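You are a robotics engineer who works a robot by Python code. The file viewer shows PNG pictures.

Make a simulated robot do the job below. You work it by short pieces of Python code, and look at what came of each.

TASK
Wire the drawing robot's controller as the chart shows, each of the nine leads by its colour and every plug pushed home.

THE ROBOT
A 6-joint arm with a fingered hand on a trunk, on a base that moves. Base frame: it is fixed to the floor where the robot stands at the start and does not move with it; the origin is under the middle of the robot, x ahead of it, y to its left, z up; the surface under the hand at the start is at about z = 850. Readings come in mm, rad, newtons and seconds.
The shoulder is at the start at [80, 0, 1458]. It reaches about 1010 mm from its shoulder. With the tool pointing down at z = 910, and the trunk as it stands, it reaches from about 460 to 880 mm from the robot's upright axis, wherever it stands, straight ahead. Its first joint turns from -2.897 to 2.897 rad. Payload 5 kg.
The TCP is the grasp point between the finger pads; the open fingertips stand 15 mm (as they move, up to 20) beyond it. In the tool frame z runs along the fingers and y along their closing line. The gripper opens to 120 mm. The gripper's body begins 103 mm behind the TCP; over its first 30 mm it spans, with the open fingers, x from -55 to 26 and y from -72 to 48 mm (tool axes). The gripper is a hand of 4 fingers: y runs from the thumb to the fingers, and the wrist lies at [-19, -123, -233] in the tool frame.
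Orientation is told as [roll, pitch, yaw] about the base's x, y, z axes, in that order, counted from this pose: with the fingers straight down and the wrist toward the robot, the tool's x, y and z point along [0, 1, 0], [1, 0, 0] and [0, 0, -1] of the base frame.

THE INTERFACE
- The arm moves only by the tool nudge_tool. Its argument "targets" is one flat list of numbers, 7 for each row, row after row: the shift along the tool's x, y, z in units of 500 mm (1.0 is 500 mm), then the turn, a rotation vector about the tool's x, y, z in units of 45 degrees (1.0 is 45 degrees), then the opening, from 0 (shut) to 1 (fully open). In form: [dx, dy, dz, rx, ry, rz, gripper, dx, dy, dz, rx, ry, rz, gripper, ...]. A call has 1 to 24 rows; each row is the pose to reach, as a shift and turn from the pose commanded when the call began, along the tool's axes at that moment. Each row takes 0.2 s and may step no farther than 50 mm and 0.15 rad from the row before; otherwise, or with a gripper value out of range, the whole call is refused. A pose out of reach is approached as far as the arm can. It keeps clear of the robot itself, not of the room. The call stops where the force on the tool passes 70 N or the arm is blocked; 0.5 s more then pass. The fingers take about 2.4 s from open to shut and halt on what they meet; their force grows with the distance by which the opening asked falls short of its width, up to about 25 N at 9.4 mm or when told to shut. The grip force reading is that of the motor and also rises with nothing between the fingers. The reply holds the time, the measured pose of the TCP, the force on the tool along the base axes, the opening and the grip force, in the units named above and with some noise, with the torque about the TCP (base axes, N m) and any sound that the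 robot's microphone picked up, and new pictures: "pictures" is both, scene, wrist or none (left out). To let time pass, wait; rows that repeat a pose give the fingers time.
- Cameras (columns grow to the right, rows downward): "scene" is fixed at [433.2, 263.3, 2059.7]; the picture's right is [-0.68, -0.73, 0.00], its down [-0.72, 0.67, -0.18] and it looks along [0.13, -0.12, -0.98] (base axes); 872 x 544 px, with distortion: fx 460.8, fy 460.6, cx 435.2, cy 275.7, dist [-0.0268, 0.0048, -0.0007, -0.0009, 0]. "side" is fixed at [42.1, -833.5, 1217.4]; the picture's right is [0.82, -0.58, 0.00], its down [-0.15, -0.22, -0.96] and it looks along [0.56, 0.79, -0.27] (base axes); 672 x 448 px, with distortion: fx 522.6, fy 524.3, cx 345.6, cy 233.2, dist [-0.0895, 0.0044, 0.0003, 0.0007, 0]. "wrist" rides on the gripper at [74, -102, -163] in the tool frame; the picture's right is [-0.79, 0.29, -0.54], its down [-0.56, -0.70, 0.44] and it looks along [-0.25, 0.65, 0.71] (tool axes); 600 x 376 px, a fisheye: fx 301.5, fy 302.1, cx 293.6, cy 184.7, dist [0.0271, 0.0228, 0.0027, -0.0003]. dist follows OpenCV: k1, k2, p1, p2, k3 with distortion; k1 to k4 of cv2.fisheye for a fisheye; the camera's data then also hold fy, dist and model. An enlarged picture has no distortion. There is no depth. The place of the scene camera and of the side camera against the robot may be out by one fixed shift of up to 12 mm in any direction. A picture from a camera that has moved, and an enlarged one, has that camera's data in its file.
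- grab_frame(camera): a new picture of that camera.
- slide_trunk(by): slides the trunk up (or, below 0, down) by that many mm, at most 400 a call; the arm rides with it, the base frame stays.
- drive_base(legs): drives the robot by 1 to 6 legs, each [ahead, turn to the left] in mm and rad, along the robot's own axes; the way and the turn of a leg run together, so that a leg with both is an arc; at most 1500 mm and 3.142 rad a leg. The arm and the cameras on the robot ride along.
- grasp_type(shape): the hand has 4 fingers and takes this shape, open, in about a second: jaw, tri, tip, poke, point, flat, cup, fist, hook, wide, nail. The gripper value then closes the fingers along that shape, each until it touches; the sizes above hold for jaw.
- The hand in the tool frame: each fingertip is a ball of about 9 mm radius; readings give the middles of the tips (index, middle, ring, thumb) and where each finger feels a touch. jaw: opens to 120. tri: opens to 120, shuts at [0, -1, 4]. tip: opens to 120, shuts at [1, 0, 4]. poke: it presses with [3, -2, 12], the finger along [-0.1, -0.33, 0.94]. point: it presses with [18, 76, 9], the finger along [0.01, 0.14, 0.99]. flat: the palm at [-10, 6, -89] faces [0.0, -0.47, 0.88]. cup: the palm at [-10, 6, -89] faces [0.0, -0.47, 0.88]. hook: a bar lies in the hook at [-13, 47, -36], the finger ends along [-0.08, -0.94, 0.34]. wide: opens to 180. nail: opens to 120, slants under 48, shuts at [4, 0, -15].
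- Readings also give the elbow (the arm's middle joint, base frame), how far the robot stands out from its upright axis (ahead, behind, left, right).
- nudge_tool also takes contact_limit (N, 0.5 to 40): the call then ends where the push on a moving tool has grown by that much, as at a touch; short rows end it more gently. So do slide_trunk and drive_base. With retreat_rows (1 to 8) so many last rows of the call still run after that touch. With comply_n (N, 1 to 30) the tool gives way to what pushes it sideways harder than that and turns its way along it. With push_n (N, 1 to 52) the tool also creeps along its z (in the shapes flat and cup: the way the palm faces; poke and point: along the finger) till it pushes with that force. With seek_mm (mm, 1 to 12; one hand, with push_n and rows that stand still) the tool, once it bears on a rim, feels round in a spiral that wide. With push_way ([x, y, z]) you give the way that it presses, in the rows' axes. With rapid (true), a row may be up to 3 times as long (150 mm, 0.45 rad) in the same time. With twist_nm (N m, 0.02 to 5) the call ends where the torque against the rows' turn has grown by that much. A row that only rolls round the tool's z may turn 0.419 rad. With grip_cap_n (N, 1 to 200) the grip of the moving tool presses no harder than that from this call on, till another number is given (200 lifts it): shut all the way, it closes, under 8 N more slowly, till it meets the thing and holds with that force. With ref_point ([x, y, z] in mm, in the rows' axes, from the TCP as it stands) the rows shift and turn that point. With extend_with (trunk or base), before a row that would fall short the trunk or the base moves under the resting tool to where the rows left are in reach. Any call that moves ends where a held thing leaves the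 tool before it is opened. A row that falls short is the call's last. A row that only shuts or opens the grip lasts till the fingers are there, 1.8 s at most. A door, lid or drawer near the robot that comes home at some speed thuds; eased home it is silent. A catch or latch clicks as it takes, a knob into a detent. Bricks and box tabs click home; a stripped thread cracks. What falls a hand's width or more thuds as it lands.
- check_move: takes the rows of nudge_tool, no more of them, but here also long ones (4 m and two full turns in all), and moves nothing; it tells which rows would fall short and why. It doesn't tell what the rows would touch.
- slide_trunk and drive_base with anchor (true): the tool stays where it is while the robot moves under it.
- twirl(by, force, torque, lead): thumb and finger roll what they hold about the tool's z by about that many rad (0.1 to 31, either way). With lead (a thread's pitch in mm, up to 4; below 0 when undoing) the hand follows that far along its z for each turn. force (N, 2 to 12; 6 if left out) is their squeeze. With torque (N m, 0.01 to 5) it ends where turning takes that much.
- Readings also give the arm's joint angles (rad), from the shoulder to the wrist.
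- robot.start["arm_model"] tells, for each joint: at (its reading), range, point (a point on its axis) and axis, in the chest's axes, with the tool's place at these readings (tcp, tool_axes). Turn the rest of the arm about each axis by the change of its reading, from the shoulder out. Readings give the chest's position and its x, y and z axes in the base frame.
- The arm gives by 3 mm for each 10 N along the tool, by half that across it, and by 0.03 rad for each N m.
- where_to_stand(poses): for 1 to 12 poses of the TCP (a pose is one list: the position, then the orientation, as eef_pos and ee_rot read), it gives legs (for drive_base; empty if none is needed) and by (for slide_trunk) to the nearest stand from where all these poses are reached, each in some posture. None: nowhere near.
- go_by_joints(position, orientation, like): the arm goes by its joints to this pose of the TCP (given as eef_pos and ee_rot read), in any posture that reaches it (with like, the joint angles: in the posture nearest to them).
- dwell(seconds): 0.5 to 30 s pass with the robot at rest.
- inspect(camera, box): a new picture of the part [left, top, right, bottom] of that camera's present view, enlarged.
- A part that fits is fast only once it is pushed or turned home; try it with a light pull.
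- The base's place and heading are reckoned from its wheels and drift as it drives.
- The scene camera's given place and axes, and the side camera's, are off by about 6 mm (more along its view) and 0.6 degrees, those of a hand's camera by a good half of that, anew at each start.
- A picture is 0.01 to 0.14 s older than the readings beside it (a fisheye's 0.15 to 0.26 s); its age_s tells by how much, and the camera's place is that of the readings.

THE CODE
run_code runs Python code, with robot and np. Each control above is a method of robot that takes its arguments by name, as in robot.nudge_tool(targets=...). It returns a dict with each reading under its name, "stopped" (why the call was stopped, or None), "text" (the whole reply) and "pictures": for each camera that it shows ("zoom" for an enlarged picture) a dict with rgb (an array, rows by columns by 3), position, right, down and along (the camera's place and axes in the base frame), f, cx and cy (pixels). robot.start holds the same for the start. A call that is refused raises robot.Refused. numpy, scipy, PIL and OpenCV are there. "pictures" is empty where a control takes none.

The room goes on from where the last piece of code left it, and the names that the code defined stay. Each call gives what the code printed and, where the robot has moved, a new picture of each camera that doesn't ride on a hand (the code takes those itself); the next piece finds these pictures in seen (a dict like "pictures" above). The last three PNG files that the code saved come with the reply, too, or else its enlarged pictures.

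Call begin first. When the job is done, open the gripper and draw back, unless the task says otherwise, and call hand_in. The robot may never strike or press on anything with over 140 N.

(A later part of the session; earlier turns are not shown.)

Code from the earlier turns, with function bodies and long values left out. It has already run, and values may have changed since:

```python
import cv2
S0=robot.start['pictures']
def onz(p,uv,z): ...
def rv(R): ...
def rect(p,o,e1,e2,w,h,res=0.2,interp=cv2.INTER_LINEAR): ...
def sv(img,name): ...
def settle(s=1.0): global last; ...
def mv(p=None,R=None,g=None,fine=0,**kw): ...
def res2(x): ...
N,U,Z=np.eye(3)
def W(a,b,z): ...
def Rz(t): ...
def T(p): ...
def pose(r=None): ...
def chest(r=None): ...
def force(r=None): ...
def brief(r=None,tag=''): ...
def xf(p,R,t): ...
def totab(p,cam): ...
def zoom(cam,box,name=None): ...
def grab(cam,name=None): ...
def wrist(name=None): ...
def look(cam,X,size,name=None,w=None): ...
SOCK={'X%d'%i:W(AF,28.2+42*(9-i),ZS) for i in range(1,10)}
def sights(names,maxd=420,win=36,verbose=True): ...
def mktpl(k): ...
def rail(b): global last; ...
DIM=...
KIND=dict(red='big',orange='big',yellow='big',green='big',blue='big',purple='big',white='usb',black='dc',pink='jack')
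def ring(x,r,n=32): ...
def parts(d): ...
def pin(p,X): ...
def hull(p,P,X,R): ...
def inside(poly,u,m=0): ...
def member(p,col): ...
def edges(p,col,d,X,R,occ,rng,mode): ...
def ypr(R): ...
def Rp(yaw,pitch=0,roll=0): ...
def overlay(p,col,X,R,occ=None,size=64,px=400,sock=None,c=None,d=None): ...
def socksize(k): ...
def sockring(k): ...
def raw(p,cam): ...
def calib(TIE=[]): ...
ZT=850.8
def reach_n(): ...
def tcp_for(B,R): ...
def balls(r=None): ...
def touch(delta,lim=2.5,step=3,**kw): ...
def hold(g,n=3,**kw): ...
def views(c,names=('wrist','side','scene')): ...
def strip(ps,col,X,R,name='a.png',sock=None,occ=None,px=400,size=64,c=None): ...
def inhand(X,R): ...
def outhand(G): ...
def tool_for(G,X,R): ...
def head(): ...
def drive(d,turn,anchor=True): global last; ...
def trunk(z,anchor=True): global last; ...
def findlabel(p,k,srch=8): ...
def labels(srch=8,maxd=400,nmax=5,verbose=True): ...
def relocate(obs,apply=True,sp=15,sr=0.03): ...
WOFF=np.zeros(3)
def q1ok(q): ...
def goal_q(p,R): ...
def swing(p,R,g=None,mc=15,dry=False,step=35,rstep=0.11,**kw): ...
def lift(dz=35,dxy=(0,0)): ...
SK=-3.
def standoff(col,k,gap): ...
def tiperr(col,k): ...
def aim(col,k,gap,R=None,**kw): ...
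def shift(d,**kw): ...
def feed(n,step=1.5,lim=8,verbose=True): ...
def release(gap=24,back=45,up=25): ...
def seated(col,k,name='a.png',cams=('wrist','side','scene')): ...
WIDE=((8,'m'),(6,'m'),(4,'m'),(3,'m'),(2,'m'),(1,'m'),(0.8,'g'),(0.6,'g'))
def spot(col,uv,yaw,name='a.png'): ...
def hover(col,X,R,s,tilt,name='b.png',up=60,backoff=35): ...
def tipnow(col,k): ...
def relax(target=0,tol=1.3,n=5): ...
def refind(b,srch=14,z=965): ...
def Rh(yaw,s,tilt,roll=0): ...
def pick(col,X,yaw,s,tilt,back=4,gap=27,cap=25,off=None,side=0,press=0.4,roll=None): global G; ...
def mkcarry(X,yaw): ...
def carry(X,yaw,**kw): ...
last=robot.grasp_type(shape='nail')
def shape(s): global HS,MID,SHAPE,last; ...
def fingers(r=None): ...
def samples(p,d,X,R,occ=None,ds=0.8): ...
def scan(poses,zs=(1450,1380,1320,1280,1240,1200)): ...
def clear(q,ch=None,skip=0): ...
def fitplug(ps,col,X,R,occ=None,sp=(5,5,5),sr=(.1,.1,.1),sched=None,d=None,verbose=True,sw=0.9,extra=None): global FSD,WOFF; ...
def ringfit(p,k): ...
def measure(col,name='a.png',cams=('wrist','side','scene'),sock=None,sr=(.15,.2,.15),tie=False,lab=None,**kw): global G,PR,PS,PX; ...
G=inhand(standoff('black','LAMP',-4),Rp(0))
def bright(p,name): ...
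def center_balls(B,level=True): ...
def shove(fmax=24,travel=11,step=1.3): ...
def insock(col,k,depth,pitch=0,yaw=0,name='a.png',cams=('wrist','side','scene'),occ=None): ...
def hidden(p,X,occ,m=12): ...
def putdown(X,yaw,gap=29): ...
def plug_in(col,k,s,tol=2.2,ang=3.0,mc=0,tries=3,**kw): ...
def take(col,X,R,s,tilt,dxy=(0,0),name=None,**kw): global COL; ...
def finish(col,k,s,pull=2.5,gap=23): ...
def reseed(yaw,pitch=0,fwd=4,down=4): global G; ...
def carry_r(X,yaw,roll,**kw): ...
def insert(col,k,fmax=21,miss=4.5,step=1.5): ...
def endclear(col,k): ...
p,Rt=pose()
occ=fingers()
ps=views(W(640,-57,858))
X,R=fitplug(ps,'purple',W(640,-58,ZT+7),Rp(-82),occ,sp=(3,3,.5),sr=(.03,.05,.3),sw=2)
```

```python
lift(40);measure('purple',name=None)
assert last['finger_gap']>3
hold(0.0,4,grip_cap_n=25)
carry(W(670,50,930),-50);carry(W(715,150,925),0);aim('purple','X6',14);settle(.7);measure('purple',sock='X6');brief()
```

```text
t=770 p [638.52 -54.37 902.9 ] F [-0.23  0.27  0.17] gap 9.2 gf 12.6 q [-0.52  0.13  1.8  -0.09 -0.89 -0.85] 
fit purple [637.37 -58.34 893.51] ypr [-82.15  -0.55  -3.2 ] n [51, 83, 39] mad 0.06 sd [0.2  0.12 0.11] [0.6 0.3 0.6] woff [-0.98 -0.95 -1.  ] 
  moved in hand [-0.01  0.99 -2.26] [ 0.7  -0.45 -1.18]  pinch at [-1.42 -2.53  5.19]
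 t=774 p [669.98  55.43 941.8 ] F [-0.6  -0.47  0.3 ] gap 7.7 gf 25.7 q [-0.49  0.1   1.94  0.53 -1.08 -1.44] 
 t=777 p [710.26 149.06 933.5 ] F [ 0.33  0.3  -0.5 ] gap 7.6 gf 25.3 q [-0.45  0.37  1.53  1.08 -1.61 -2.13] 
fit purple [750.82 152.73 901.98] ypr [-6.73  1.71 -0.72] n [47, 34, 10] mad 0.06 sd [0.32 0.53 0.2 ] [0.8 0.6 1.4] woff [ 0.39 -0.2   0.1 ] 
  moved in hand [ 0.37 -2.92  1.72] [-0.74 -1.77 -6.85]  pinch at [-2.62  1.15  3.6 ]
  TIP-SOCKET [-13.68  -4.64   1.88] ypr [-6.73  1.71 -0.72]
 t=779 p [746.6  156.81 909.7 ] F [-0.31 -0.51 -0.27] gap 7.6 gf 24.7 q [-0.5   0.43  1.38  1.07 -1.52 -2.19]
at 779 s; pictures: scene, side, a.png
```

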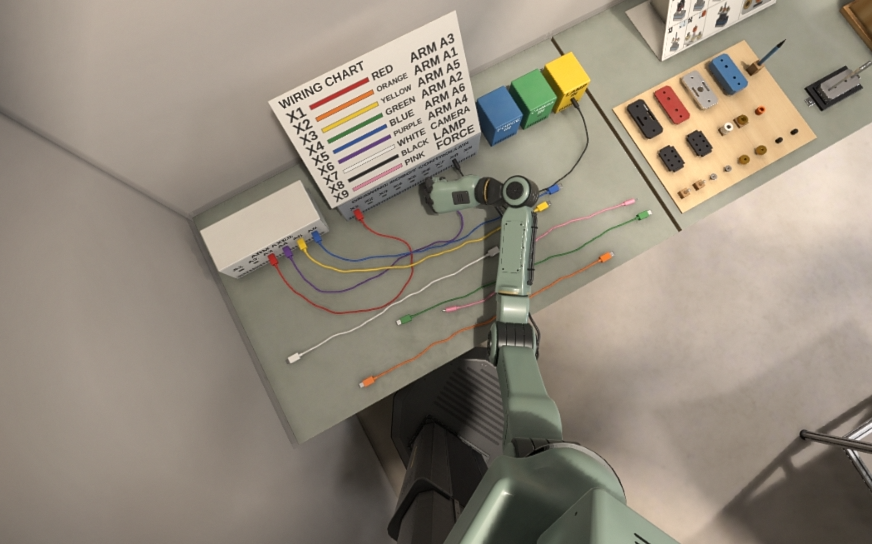

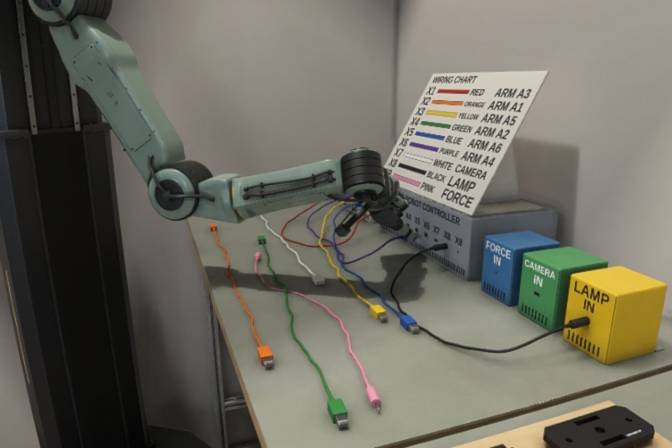

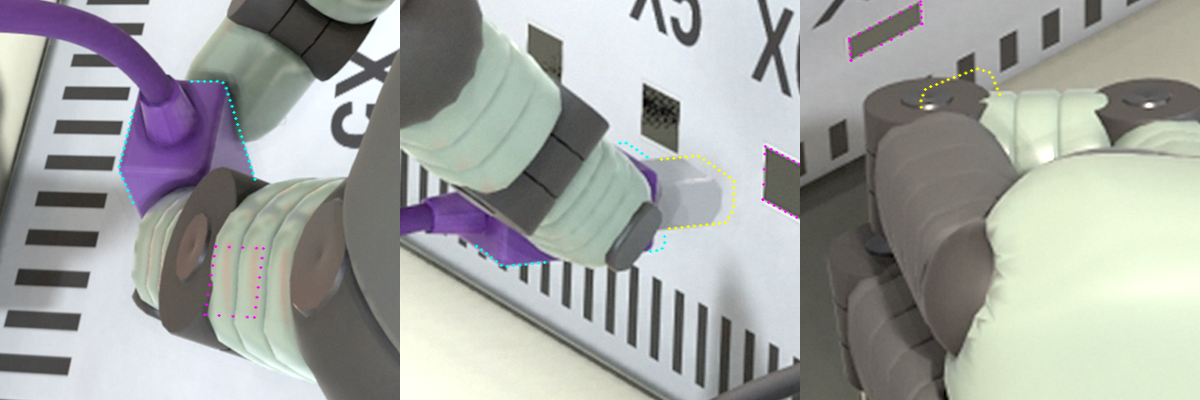

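```python
def venttie(k,occ,show=None):
    c=SOCK[k]+[0,4,-35];pw=look('wrist',c,75);pside=look('side',c,70);res=.2
    A=cv2.cvtColor(rect(pw,c,-U,-Z,44,26,res),cv2.COLOR_RGB2GRAY).astype(np.float32);B=cv2.cvtColor(rect(pside,c,-U,-Z,51,33,res),cv2.COLOR_RGB2GRAY).astype(np.float32)
    ny,nx=A.shape;P=c-((np.arange(nx)-(nx-1)/2)*res)[None,:,None]*U-((np.arange(ny)-(ny-1)/2)*res)[:,None,None]*Z;m=A>0
    V=P-pw['position'];V/=np.linalg.norm(V,axis=2,keepdims=True)
    for s_ in list(occ)+[np.r_[outhand(G)[0],17]]:
        cc=s_[:3]-pw['position']
        if np.linalg.norm(cc)<s_[3]+15: continue
        t=V@cc;m&=~((cc@cc-t*t<(s_[3]+1)**2)&(t>0))
    nrm=lambda I:(lambda g:g/(cv2.GaussianBlur(I,(0,0),18)+5))(cv2.GaussianBlur(I,(0,0),2))
    r=cv2.matchTemplate(nrm(B),nrm(A),cv2.TM_CCOEFF_NORMED,mask=m.astype(np.float32));j,i=np.unravel_index(np.nanargmax(r),r.shape)
    d=U*(i-(r.shape[1]-1)/2)*res+Z*(j-(r.shape[0]-1)/2)*res;v=c-pw['position'];v/=np.linalg.norm(v);e1=np.cross(v,Z);e1/=np.linalg.norm(e1)
    if show: sv(np.vstack([np.pad(A*m,((0,0),(17,18))),B]),show)
    return d-v*(d@v),np.array([e1,np.cross(v,e1),v]).T,float(np.nanmax(r))*(m.mean()>0.25)
def measure(col,name='a.png',cams=('wrist','side','scene'),sock=None,sr=(.15,.2,.15),tie=None,lab=None,**kw):
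    global G,PX,PR,PS
    X1,R1=outhand(G);PS=views(X1+R1[:,0]*(12 if tie=='ring' else 5),cams);occ=fingers();sw=1.0;b1,b2=balls();mid=(b1+b2)/2
    if tie:
        off,B,c=ringfit(PS[0],sock) if tie=='ring' else venttie(sock,occ);print('  face seen off by',off,'score %.2f'%c)
        if tie=='ring' or c>0.6: PS[0]['position']=PS[0]['position']-off;mid=mid-off;sw=B*[.2,.2,1.]
    ex=lambda X,R:(X-mid)@(lambda y:y/np.linalg.norm(y))(np.cross(R[:,0],np.cross(b1-b2,R[:,0])))
    PX,PR=fitplug(PS,col,X1,R1,occ,sr=sr,sw=sw,extra=ex if DIM[KIND[col]].get('round') else None,**kw)
    G2=inhand(PX,PR);print('  moved in hand',R1.T@(PX-X1),np.degrees(rv(R1.T@PR)),' pinch at',PR.T@(mid-PX));G=G2
    if name: strip(PS,col,PX,PR,name,sock,occ,c=PX+PR[:,0]*(12 if tie=='ring' else 6))
    if sock: tiperr(col,sock)
    return PX,PR
print(venttie('X6',fingers(),'c.png')[::2])
X1,R1=outhand(G);G=inhand(X1+[-1,2,0],R1@Rp(3))
measure('purple',sock='X6',tie='vent',cams=('wrist','side'),sched=((3,'m'),(2,'m'),(2,'g'),(1.5,'g'),(1,'g'),(.7,'g'),(.5,'g')))
```

```text
(array([ 0.92, -1.87,  0.12]), np.float64(0.7724035382270813))
  face seen off by [ 0.92 -1.87  0.12] score 0.78
fit purple [751.12 156.07 901.1 ] ypr [-0.29 -0.98  1.59] n [48, 57] mad 0.06 sd [0.42 0.51 0.21] [0.8 0.4 1. ] woff [ 0.34  0.14 -0.03] 
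  moved in hand [ 1.18  1.44 -0.9 ] [2.42 2.67 3.42]  pinch at [-3.85  0.14  4.19]
  TIP-SOCKET [-13.19   1.73  -0.26] ypr [-0.29 -0.98  1.59]
at 779 s; pictures: c.png, a.png
```

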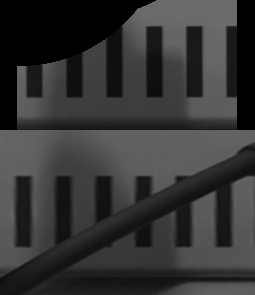

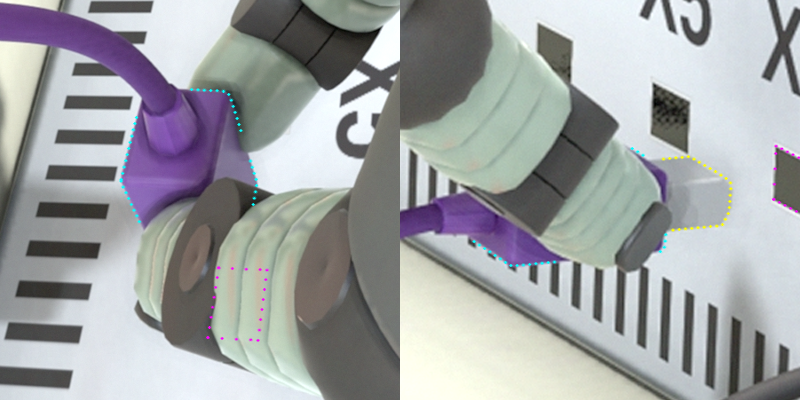

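```python
SM=((2.5,'m'),(1.5,'m'),(1.5,'g'),(1,'g'),(.7,'g'),(.5,'g'))
endclear('purple','X6')
plug_in('purple','X6',-1,tie='vent',cams=('wrist','side'),sched=SM)
```

```text
at full depth [-0.53  0.49  1.28  1.05 -1.47 -2.24] 0.0 (-0.7, 'ctl', 1) (40.1, 'chart', 10)
  face seen off by [-0.47 -0.32 -1.51] score 0.75
fit purple [759.52 154.25 900.61] ypr [-0.17  0.37 -0.72] n [45, 53] mad 0.05 sd [0.43 0.49 0.21] [0.8 0.4 1. ] woff [-0.02 -0.    0.2 ] 
  moved in hand [ 1.32  1.3  -1.21] [-0.87 -0.18  0.09]  pinch at [-3.61 -3.17  7.48]
  TIP-SOCKET [-4.78 -0.03 -0.12] ypr [-0.17  0.37 -0.72]
  >> heard: snap
-1.8(-0.2,-0.7)F1,-0,-0 0.2(1.1,0.7)F-0,1,-0 -0.3(0.7,0.7)F0,1,-0 2.4(0.5,0.1)F-1,0,-1 3.0(0.8,-0.6)F-2,1,-1 5.0(0.5,-1.0)F-3,1,-0 6.7(0.6,0.5)F-3,2,-0 7.7(1.2,0.6)F-3,0,0 7.8(1.3,0.6)F-3,0,0 7.6(0.2,0.6)F-5,0,0 9.4(1.1,-0.7)F-7,2,0 9.8(1.4,-0.8)F-10,-0,1 10.3(0.7,0.6)F-13,1,0 10.7(0.7,0.8)F-15,1,-0 14.3(-0.1,-0.3)F-11,1,1
snap [[3.9, 5.2, 4.7], None, None, [1.2, -10.9, 4.2]]
  after [14.52  0.09 -0.21] [-13.67   0.95  -0.15]
   relax 0 [772.35 156.2  910.4 ] [ 0.23 -0.1   0.41]
   relax 2.5 [771.88 156.38 910.  ] [ 3.21 -0.52 -1.  ]
   relax 0 [772.08 156.02 910.  ] [-0.33  1.1  -0.21]
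 t=801 p [772.11 155.93 910.  ] F [ 0.01  0.29 -0.47] gap 23.0 gf 0.0 q [-0.53  0.48  1.3   1.05 -1.47 -2.23] 
swing 2 ((71.1, 'chart', 1), 1, 0) to q [-0.47  0.36  1.77  0.97 -1.81 -2.02]
fit purple [777.71 153.87 900.67] ypr [ 1.04 -0.68 -1.81] n [87, 87, 100] mad 0.06 sd [0.13 0.06 0.07] [0.4 0.3 0.2] woff [ 1.44 -1.47 -0.94] 
  SEAT purple X6 [ 0.41 -0.33 -0.23]
at 805 s; pictures: scene, side, a.png, b.png
```

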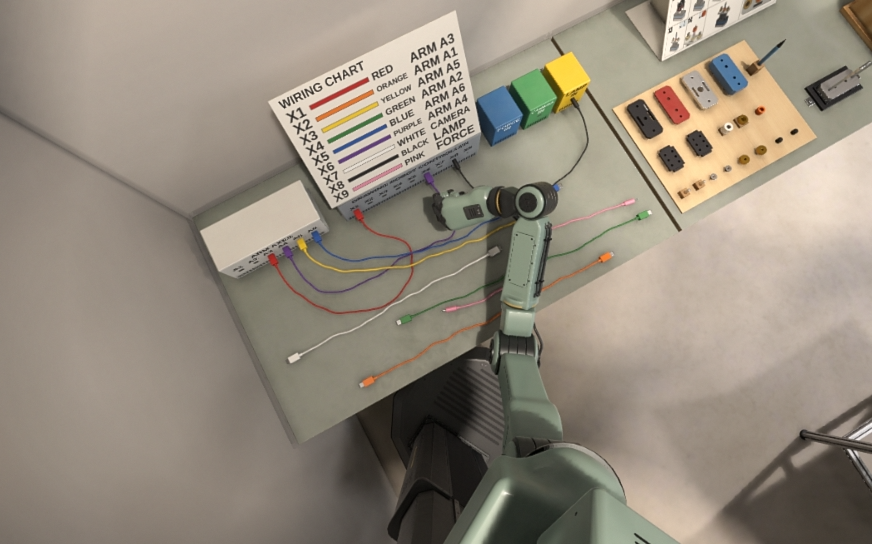

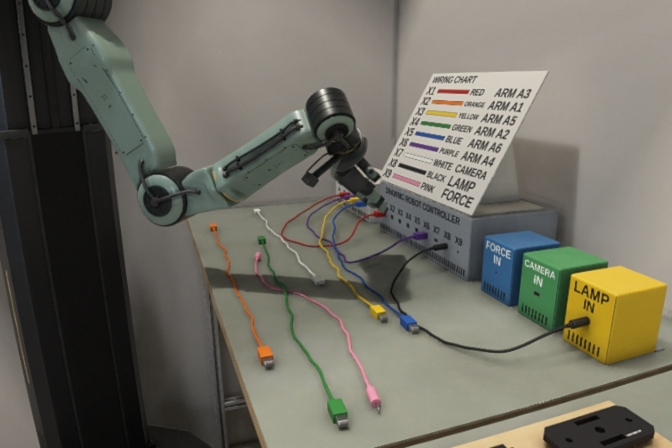

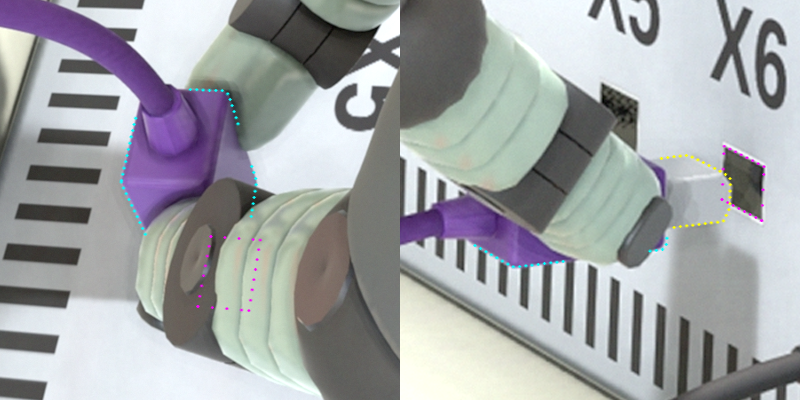

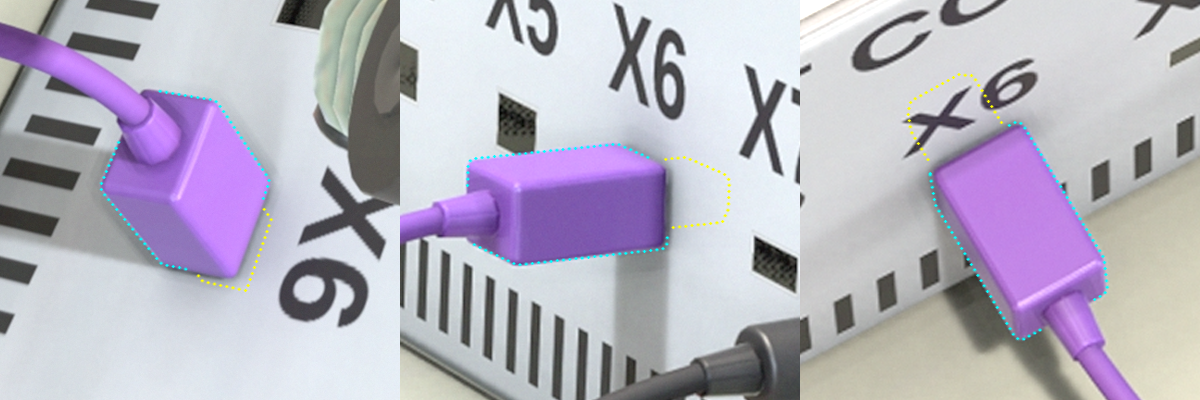

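```python
COL='blue';swing(W(600,150,1000),Rh(-85,-1,45),29/120)
X,R=spot('blue',(553,189),-90,None)
X,R=hover('blue',X,R,-1,45)
sv(np.asarray(look('scene',X,170)['rgb']),'a.png')
```

```text
swing 17 ((86.5, 'table', 20), 1, 0) to q [-1.01  0.06  2.27 -0.49 -1.46 -0.6 ]
fit blue [ 599.34 -137.65  857.8 ] ypr [-92.18  -0.24   0.31] n [130] mad 0.08 sd [0.06 0.13 0.05] [0.5 0.5 0.3] woff [0. 0. 0.] 
swing 8 ((54.7, 'table', 1), 1, 0) to q [-0.47  0.2   1.82 -0.23 -1.07 -0.78]
 t=812 p [602.63 -99.08 921.7 ] F [-0.14 -0.04  0.04] gap 26.1 gf 0.2 q [-0.48  0.2   1.82 -0.23 -1.08 -0.78] 
fit blue [ 599.55 -137.36  857.54] ypr [-92.63   0.41   1.4 ] n [103, 100, 100] mad 0.05 sd [0.06 0.1  0.1 ] [0.5 0.2 0.2] woff [-1.9  -3.6  -0.38]
at 812 s; pictures: scene, side, b.png, a.png
```

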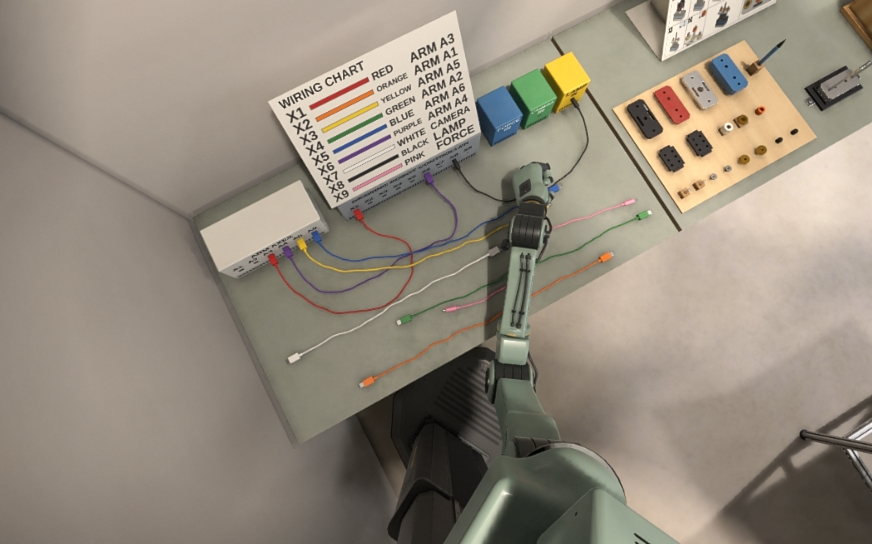

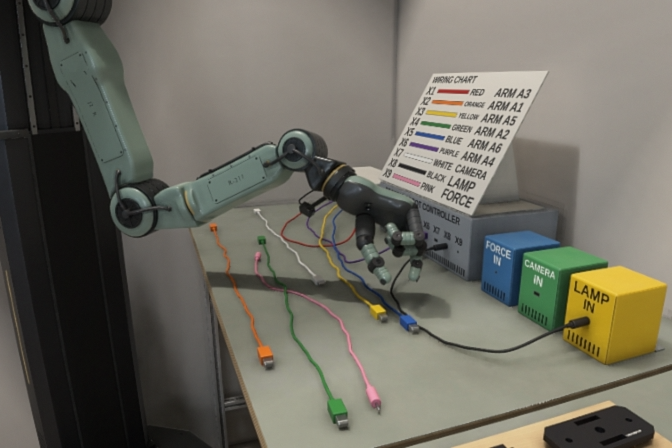

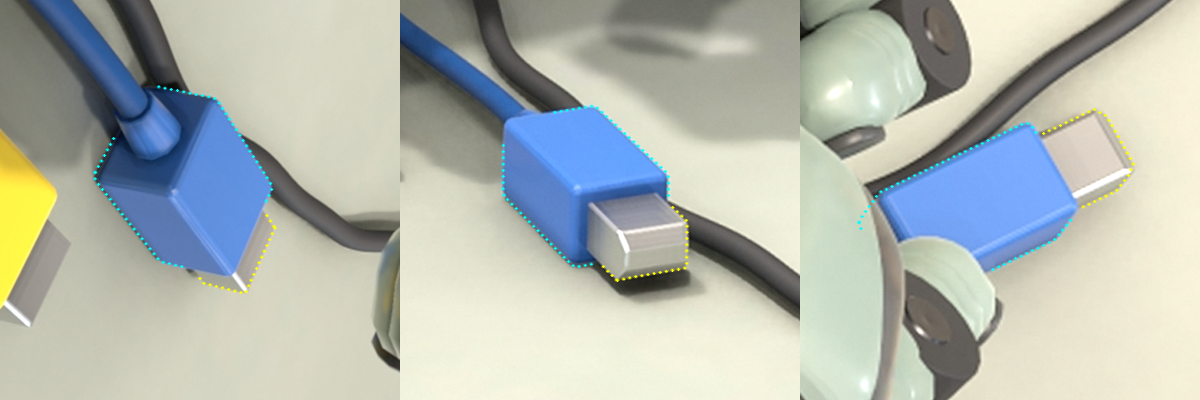

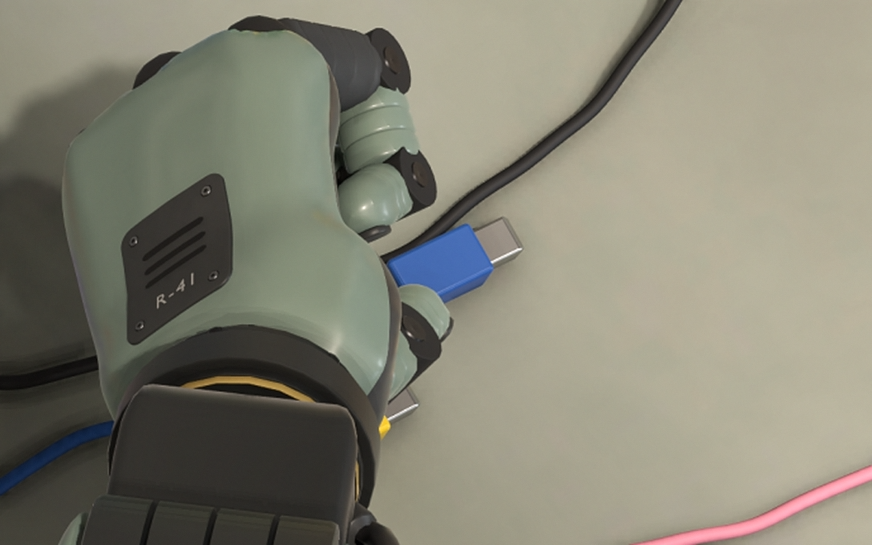

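```python
def pick(col,X,yaw,s,tilt,back=4,gap=27,cap=13,off=None,side=0,press=0.9,roll=None,zmax=14.5):
    global G,COL;COL=col
    roll=(5 if s<0 else 0) if roll is None else roll
    off=WOFF if off is None else off;Rt=Rh(yaw+SK,s,tilt,roll);h=Rp(yaw)[:,0]
    B=np.array(X)+off-h*back+Rp(yaw)[:,1]*side;B[2]=ZT+12
    mv(tcp_for(B+[0,0,30],Rt),Rt,gap/120,mc=0,step=25)
    mv(tcp_for(B+[0,0,8],Rt),Rt,fine=2,mc=-3,step=12)
    touch([0,0,-13],2.5,step=2)
    if press: shift([0,0,-press])
    print('down',*balls(),'want',B[:2],force(),last.get('touch'))
    if min(b[2] for b in balls())>ZT+zmax: raise RuntimeError('stopped high')
    hold(0.0,1,grip_cap_n=cap);hold(0.0,4);print('shut',*balls(),'gap',last['finger_gap'],last['gripper_force'],force())
    G=inhand(np.array(X)+off*[1,1,0],Rp(yaw))
pick('blue',X,ypr(R)[0],-1,44,back=3,gap=26);measure('blue',name='b.png')
```

```text
>> stopped in row 7: the force on the tool changed by as much as was asked; the commanded pose now lies on the row's line, as far along as the tool got
down [ 620.74 -139.42  863.96] [ 575.82 -134.22  862.24] want [ 597.8  -137.97] [0.17 0.39 3.27] [None, None, None, [4.7, -26.6, 15.1]]
shut [ 610.58 -138.91  859.74] [ 581.4  -136.58  861.45] gap 6.8 12.9 [0.94 0.7  2.04]
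fit blue [ 597.19 -137.02  858.06] ypr [-90.87  -0.45  -4.47] n [42, 79, 35] mad 0.07 sd [0.17 0.11 0.12] [0.9 0.3 0.5] woff [-0.91 -1.21  0.97] 
  moved in hand [-3.92 -0.65  0.51] [-4.47  0.38  1.78]  pinch at [ 0.72 -1.38  2.44]
at 821 s; pictures: scene, side, b.png
```

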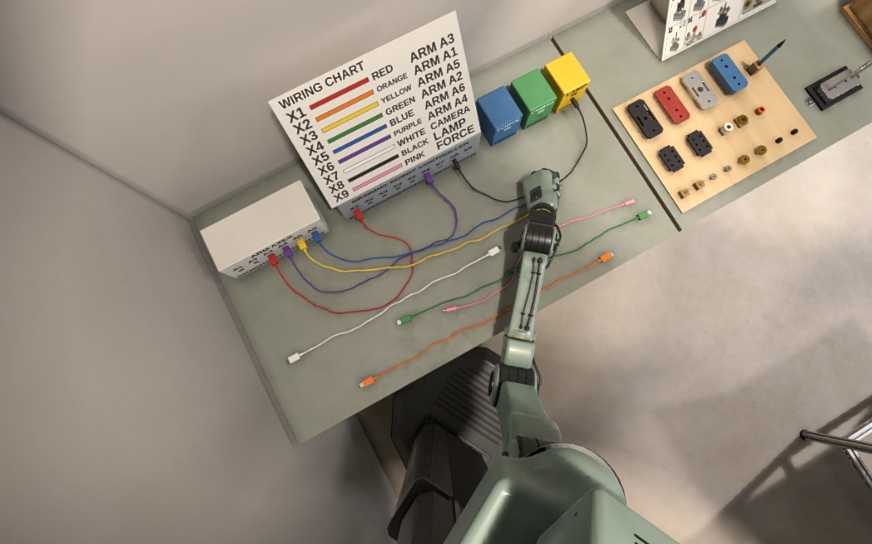

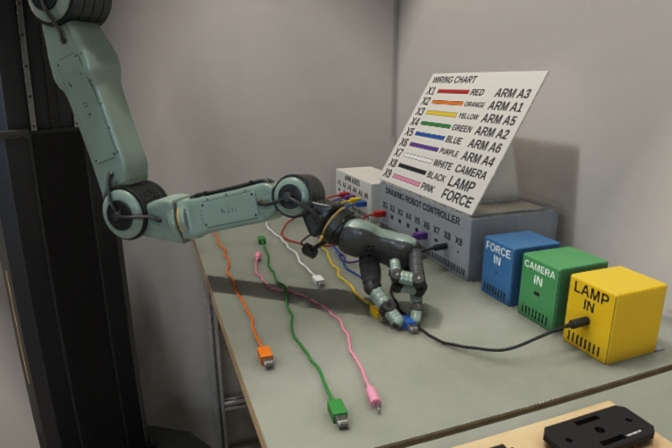

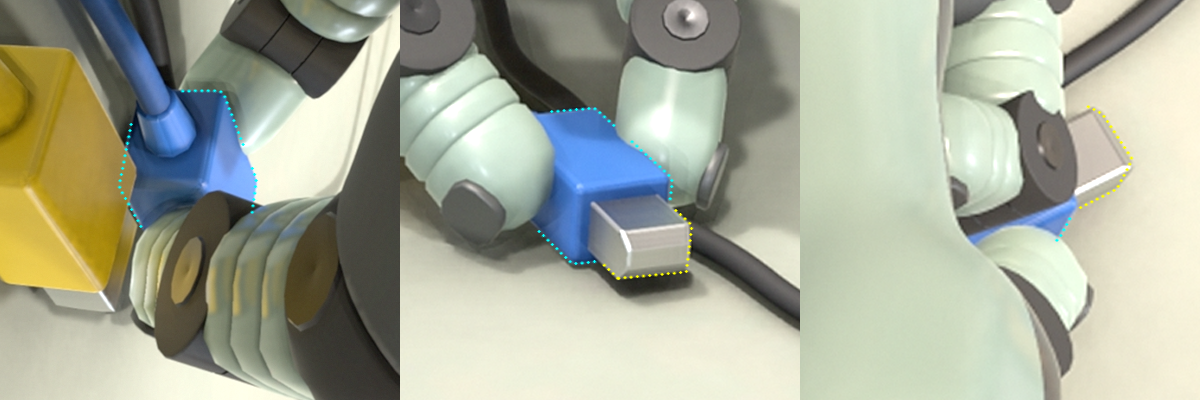

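```python
lift(40);measure('blue',name=None)
assert last['finger_gap']>3
hold(0.0,4,grip_cap_n=25)
carry(W(650,40,935),-55);carry(W(715,196,935),0);aim('blue','X5',14);settle(.7);measure('blue',sock='X5',tie='vent',cams=('wrist','side'),sched=((4,'m'),)+SM);brief();endclear('blue','X5')
```

```text
t=824 p [ 597.65 -133.57  906.5 ] F [-0.34  0.02 -0.13] gap 3.3 gf 5.5 q [-0.39  0.2   1.75 -0.14 -0.94 -0.8 ] 
fit blue [ 596.35 -136.1   898.4 ] ypr [-91.91   0.76  -3.61] n [51, 79, 37] mad 0.08 sd [0.17 0.12 0.11] [0.7 0.3 0.5] woff [-1.97 -1.64 -0.27] 
  moved in hand [ 0.99  0.04 -1.25] [ 1.24 -1.32 -1.21]  pinch at [ 0.45 -0.88  4.07]
 t=828 p [648.88  42.27 941.7 ] F [0.78 1.35 0.9 ] gap 4.0 gf 10.9 q [-0.47  0.08  1.99  0.45 -1.11 -1.35] 
 t=831 p [712.01 195.53 946.3 ] F [-0.11 -0.34  0.  ] gap 4.7 gf 11.1 q [-0.54  0.34  1.65  1.03 -1.6  -2.  ] 
  face seen off by [ 0.21 -1.   -0.59] score 0.98
fit blue [752.87 197.25 900.02] ypr [ 0.2   0.24 -0.41] n [51, 42] mad 0.03 sd [0.4  0.43 0.19] [0.8 0.3 0.9] woff [ 0.42  0.17 -0.25] 
  moved in hand [2.11 0.24 0.8 ] [-0.23 -0.11  0.54]  pinch at [-1.05 -1.24  4.14]
  TIP-SOCKET [-11.43   1.15  -0.77] ypr [ 0.2   0.24 -0.41]
 t=833 p [748.28 197.76 907.4 ] F [ 0.22  0.1  -0.08] gap 4.6 gf 11.0 q [-0.58  0.39  1.46  1.   -1.49 -2.1 ] 
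at full depth [-0.6   0.45  1.36  1.   -1.45 -2.11] 0.0 (-1.2, 'ctl', 1) (35.8, 'chart', 10)
at 833 s; pictures: scene, side, a.png
```

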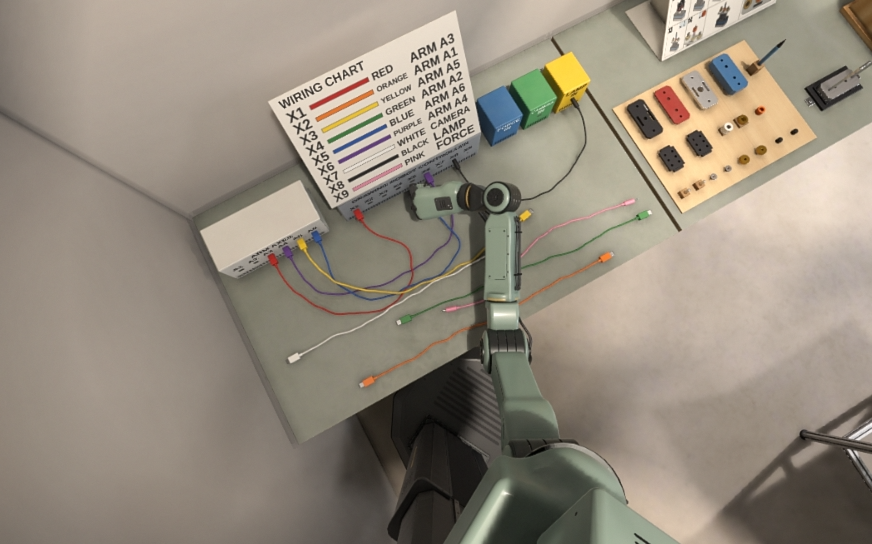

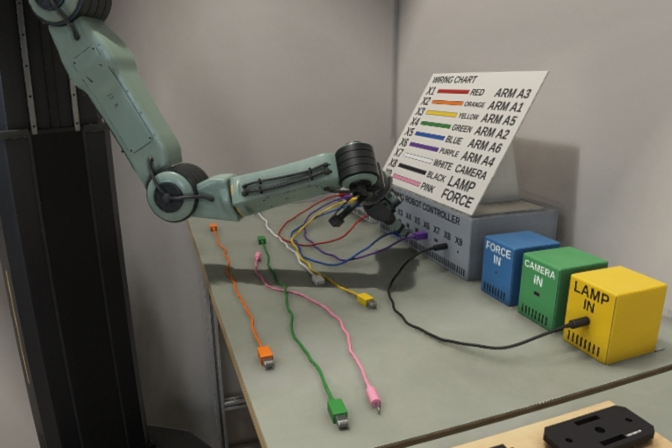

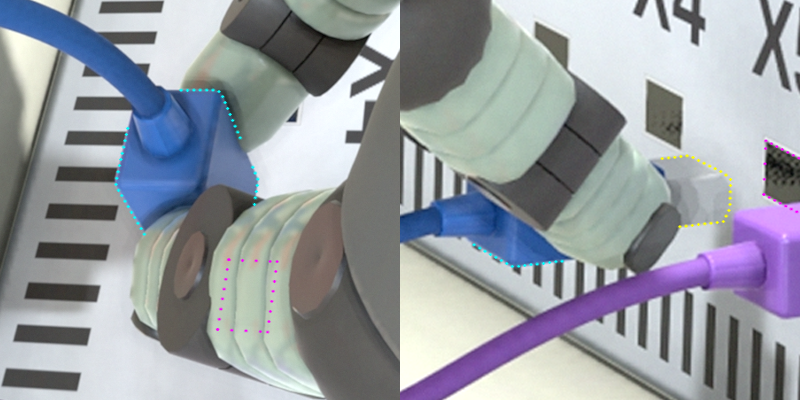

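```python
if insert('blue','X5'): finish('blue','X5',-1)
```

```text
>> heard: snap
-4.0(1.0,-0.4)F0,-0,-0 -2.8(-0.5,-0.1)F1,-0,-0 -0.1(-1.0,-0.6)F-0,-0,0 2.1(-0.2,0.3)F0,-0,-0 3.6(0.8,-0.6)F-1,-1,0 4.8(0.1,1.5)F-2,-1,0 5.2(-0.2,1.1)F-2,-0,0 5.2(-0.2,1.2)F-3,0,0 5.8(-0.1,0.9)F-3,-0,1 8.8(0.6,1.2)F-3,-1,0 9.0(-1.2,2.3)F-7,-1,1 9.0(-1.2,2.2)F-7,-1,1 10.7(0.7,2.4)F-9,0,1 11.1(0.8,2.4)F-10,0,1 12.9(0.4,1.9)F-13,-1,1 14.7(1.0,0.9)F-9,-1,1
snap [[1.7, 6.3, 5.6], None, None, [0.1, -10.9, 3.7]]
  after [15.04  0.89  1.19] [-12.78  -0.11   0.4 ]
   relax 0 [773.06 196.89 908.5 ] [ 0.52  0.48 -0.29]
   relax 2.5 [772.67 197.2  907.2 ] [ 2.25 -1.2   0.26]
   relax 0 [771.26 197.44 907.8 ] [-0.14 -0.5  -0.96]
 t=857 p [772.09 197.04 909.9 ] F [0.06 0.89 0.41] gap 25.8 gf 0.1 q [-0.6   0.44  1.37  1.   -1.46 -2.11] 
swing 2 ((70.9, 'chart', 1), 1, 0) to q [-0.54  0.31  1.84  0.94 -1.77 -1.97]
fit blue [777.33 197.01 900.77] ypr [-1.58 -1.09  1.23] n [88, 75, 99] mad 0.07 sd [0.12 0.06 0.07] [0.5 0.3 0.2] woff [ 1.3  -2.78 -1.78] 
  SEAT blue X5 [ 0.03  0.81 -0.13]
at 860 s; pictures: scene, side, b.png
```

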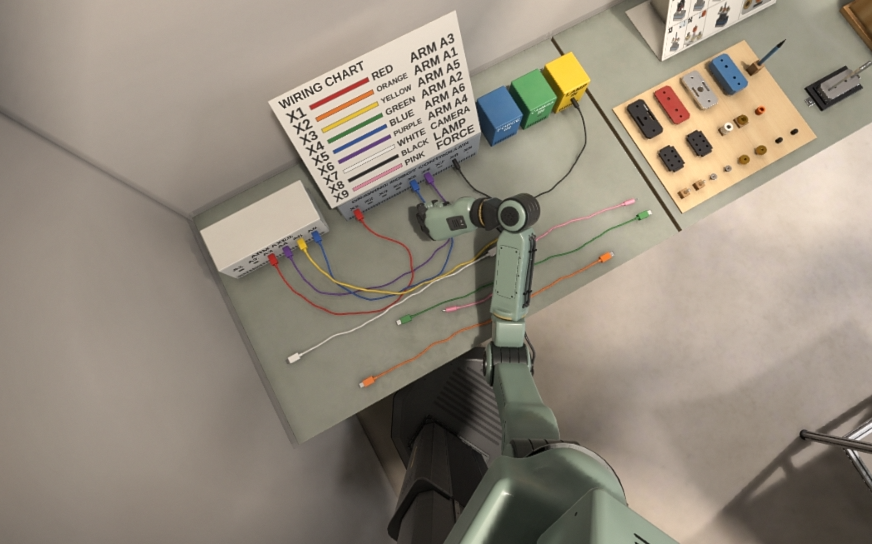

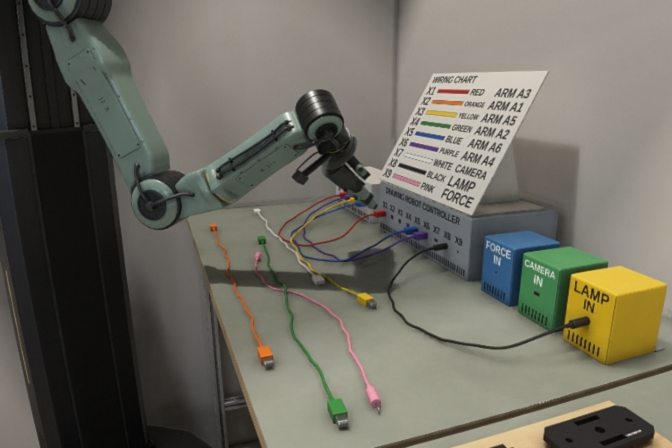

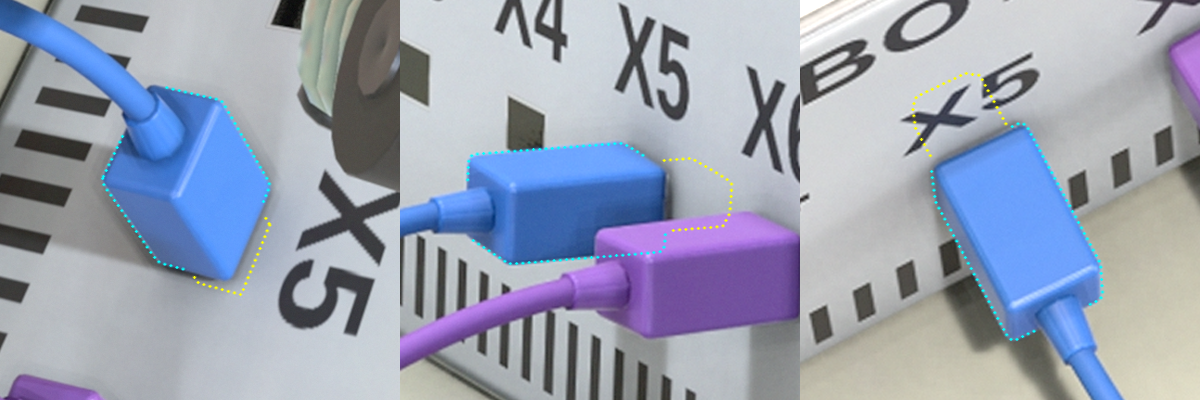

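```python
import inspect as _i
brief()
r=robot.grab_frame(camera='scene')
from PIL import Image
im=r['pictures']['scene']['rgb']
Image.fromarray(im).resize((1744,1088),Image.LANCZOS).save('scene_big.png')
r=robot.grab_frame(camera='side')
Image.fromarray(r['pictures']['side']['rgb']).resize((1344,896),Image.LANCZOS).save('side_big.png')
```

```text
 t=860 p [671.1  197.02 973.5 ] F [ 0.36  0.25 -0.14] gap 24.5 gf 0.0 q [-0.54  0.31  1.85  0.94 -1.77 -1.96]
at 860 s; pictures: scene_big.png, side_big.png
```

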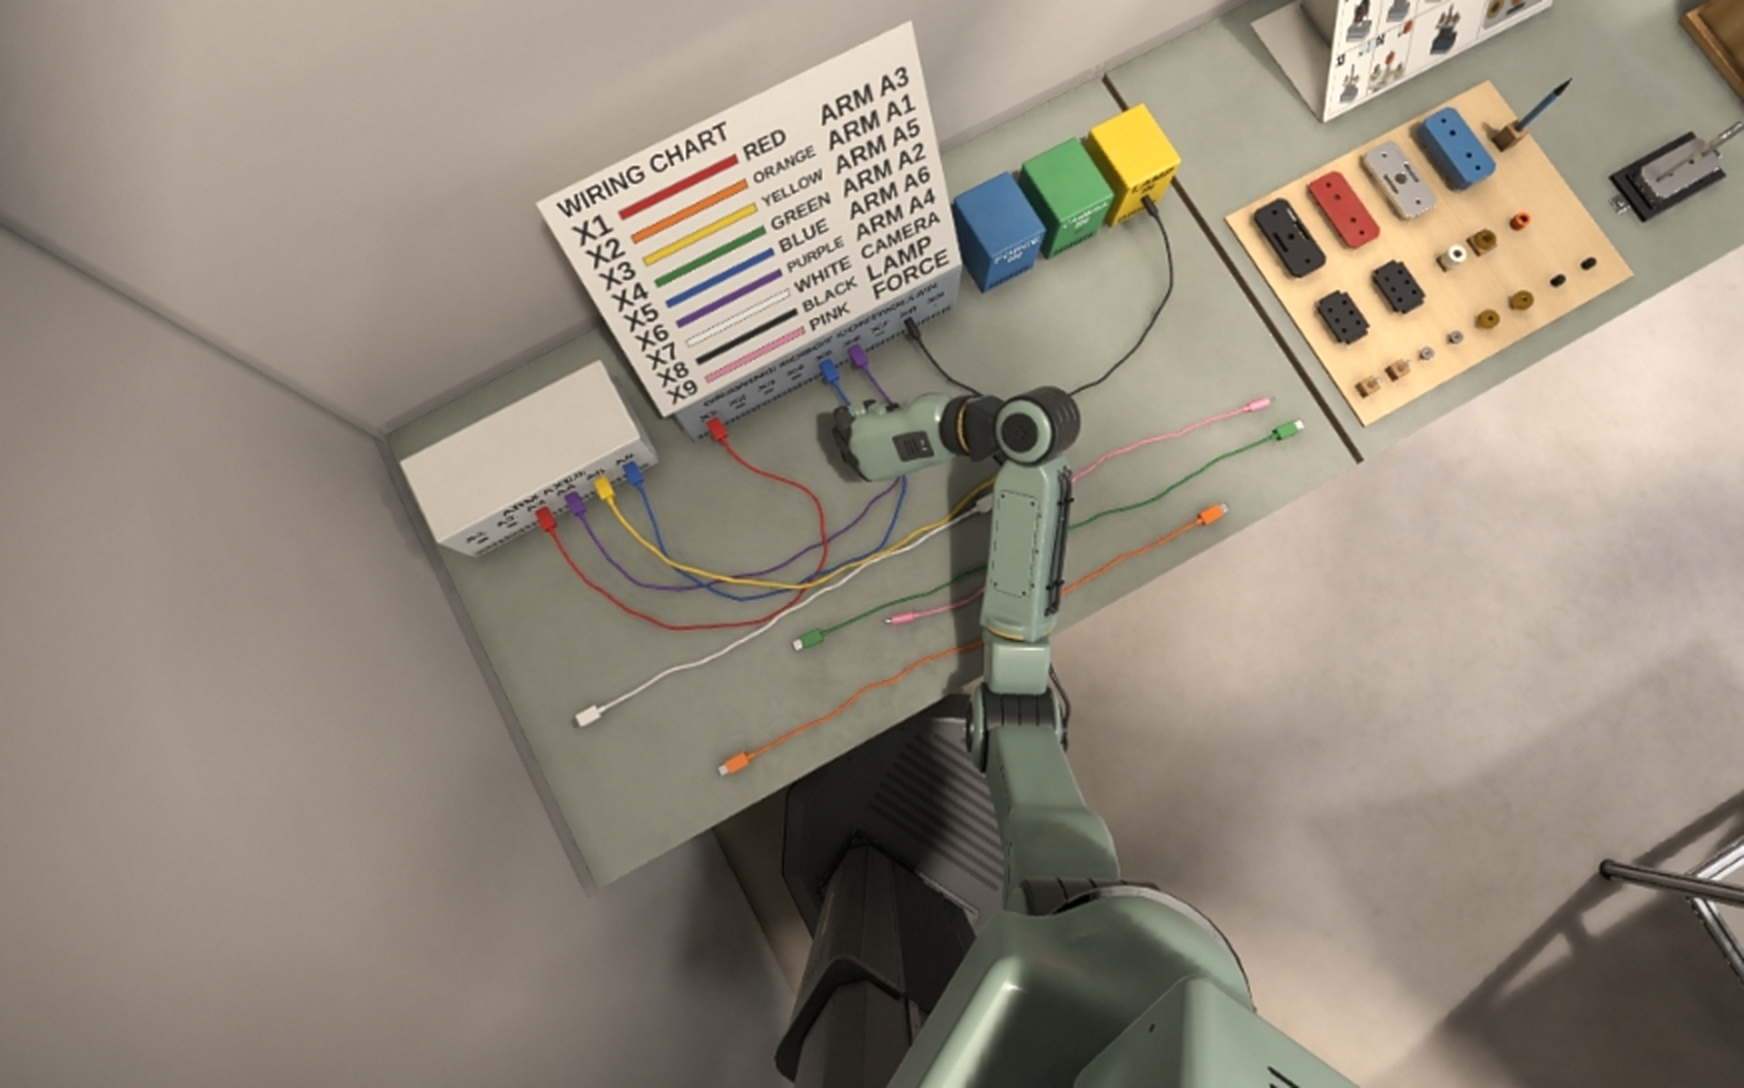

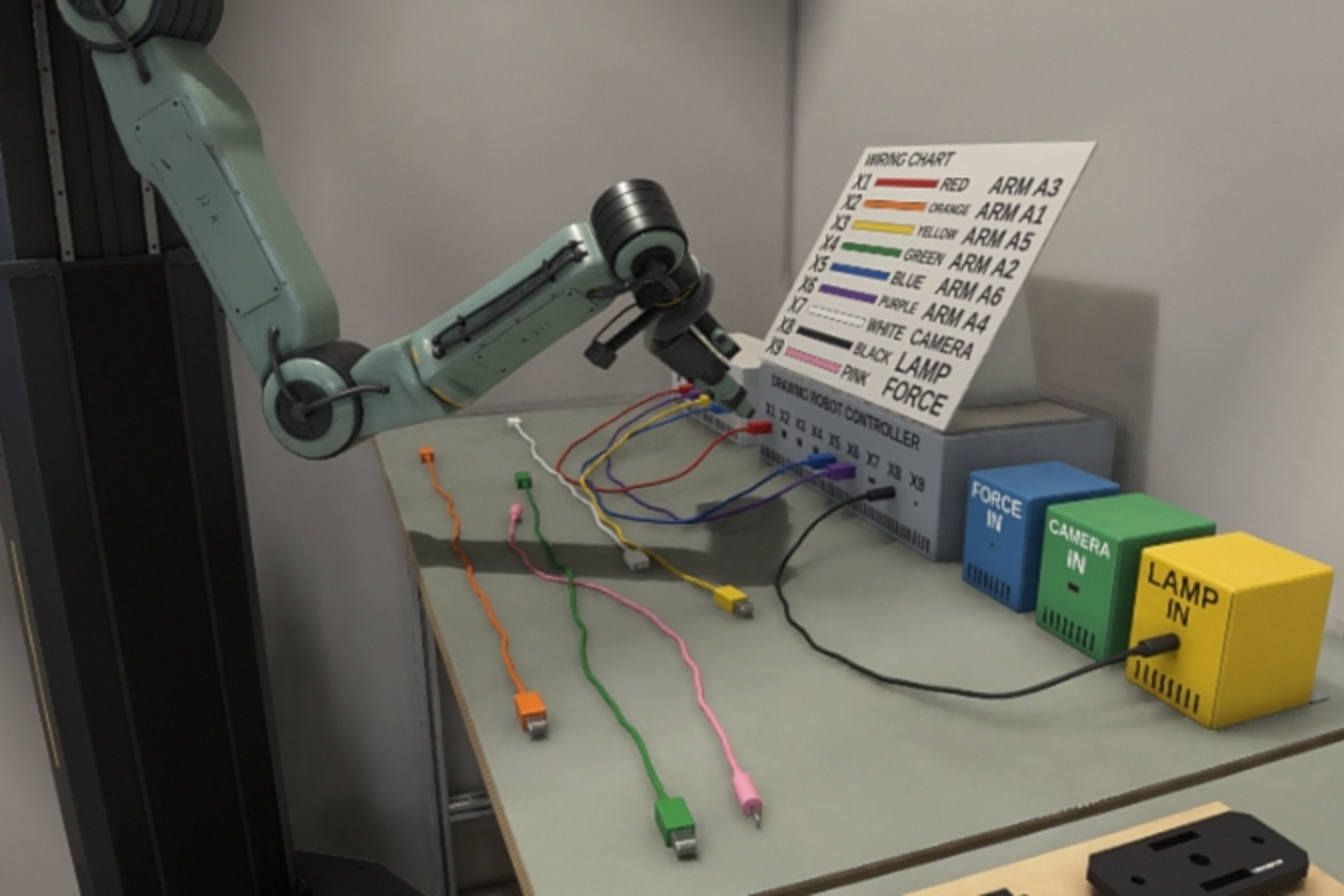

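```python
COL='yellow'
X=onz(totab(S0['side'],'side'),(365,299),ZT+7);print(X)
p=look('side',X,100)
X,R=fitplug([p],'yellow',X,Rp(-75),sp=(8,8,.05),sr=(.01,.01,.4),sched=WIDE)
sv(np.hstack([overlay(p,'yellow',X,R),overlay(p,'yellow',X,R,size=100)]),'a.png')
yaw=ypr(R)[0];Rt=Rh(yaw+SK,-1,44,5)
scan([(tcp_for(X+[0,0,5],Rt),Rt),(tcp_for(W(650,150,935),Rh(-30,-1,44,5)),Rh(-30,-1,44,5)),(tcp_for(W(765,280,905),Rh(0,-1,44,5)),Rh(0,-1,44,5))],zs=(1380,))
```

```text
[573.17 -27.19 857.8 ]
fit yellow [572.51 -30.43 857.8 ] ypr [-79.7    0.09  -0.22] n [107] mad 0.11 sd [0.11 0.22 0.05] [0.5 0.3 0.5] woff [0. 0. 0.] 
1380 [-0.45 -0.04  1.92  0.06 -0.85 -1.01](33.2, 'table', 5) [-0.51  0.07  2.01  0.76 -1.36 -1.72](102.6, 'table', 17) [-0.74  0.36  1.52  0.93 -1.43 -2.06](15.1, 'chart', 8)
at 860 s; pictures: a.png
```

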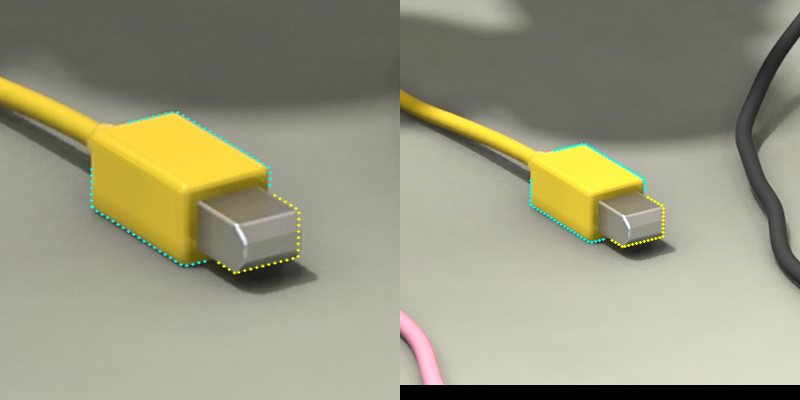

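```python
X,R=hover('yellow',X,R,-1,45)
```

```text
swing 16 ((54.7, 'table', 1), 1, 0) to q [-0.56 -0.03  2.1  -0.1  -1.1  -0.92]
 t=864 p [569.43   6.62 922.9 ] F [-0.25 -0.41  0.01] gap 27.9 gf 0.1 q [-0.56 -0.02  2.1  -0.1  -1.11 -0.93] 
fit yellow [572.35 -30.35 857.74] ypr [-79.81  -0.27  -0.1 ] n [101, 104, 104] mad 0.09 sd [0.07 0.1  0.09] [0.5 0.2 0.2] woff [ 0.82 -3.71 -1.85]
at 864 s; pictures: scene, side, b.png
```

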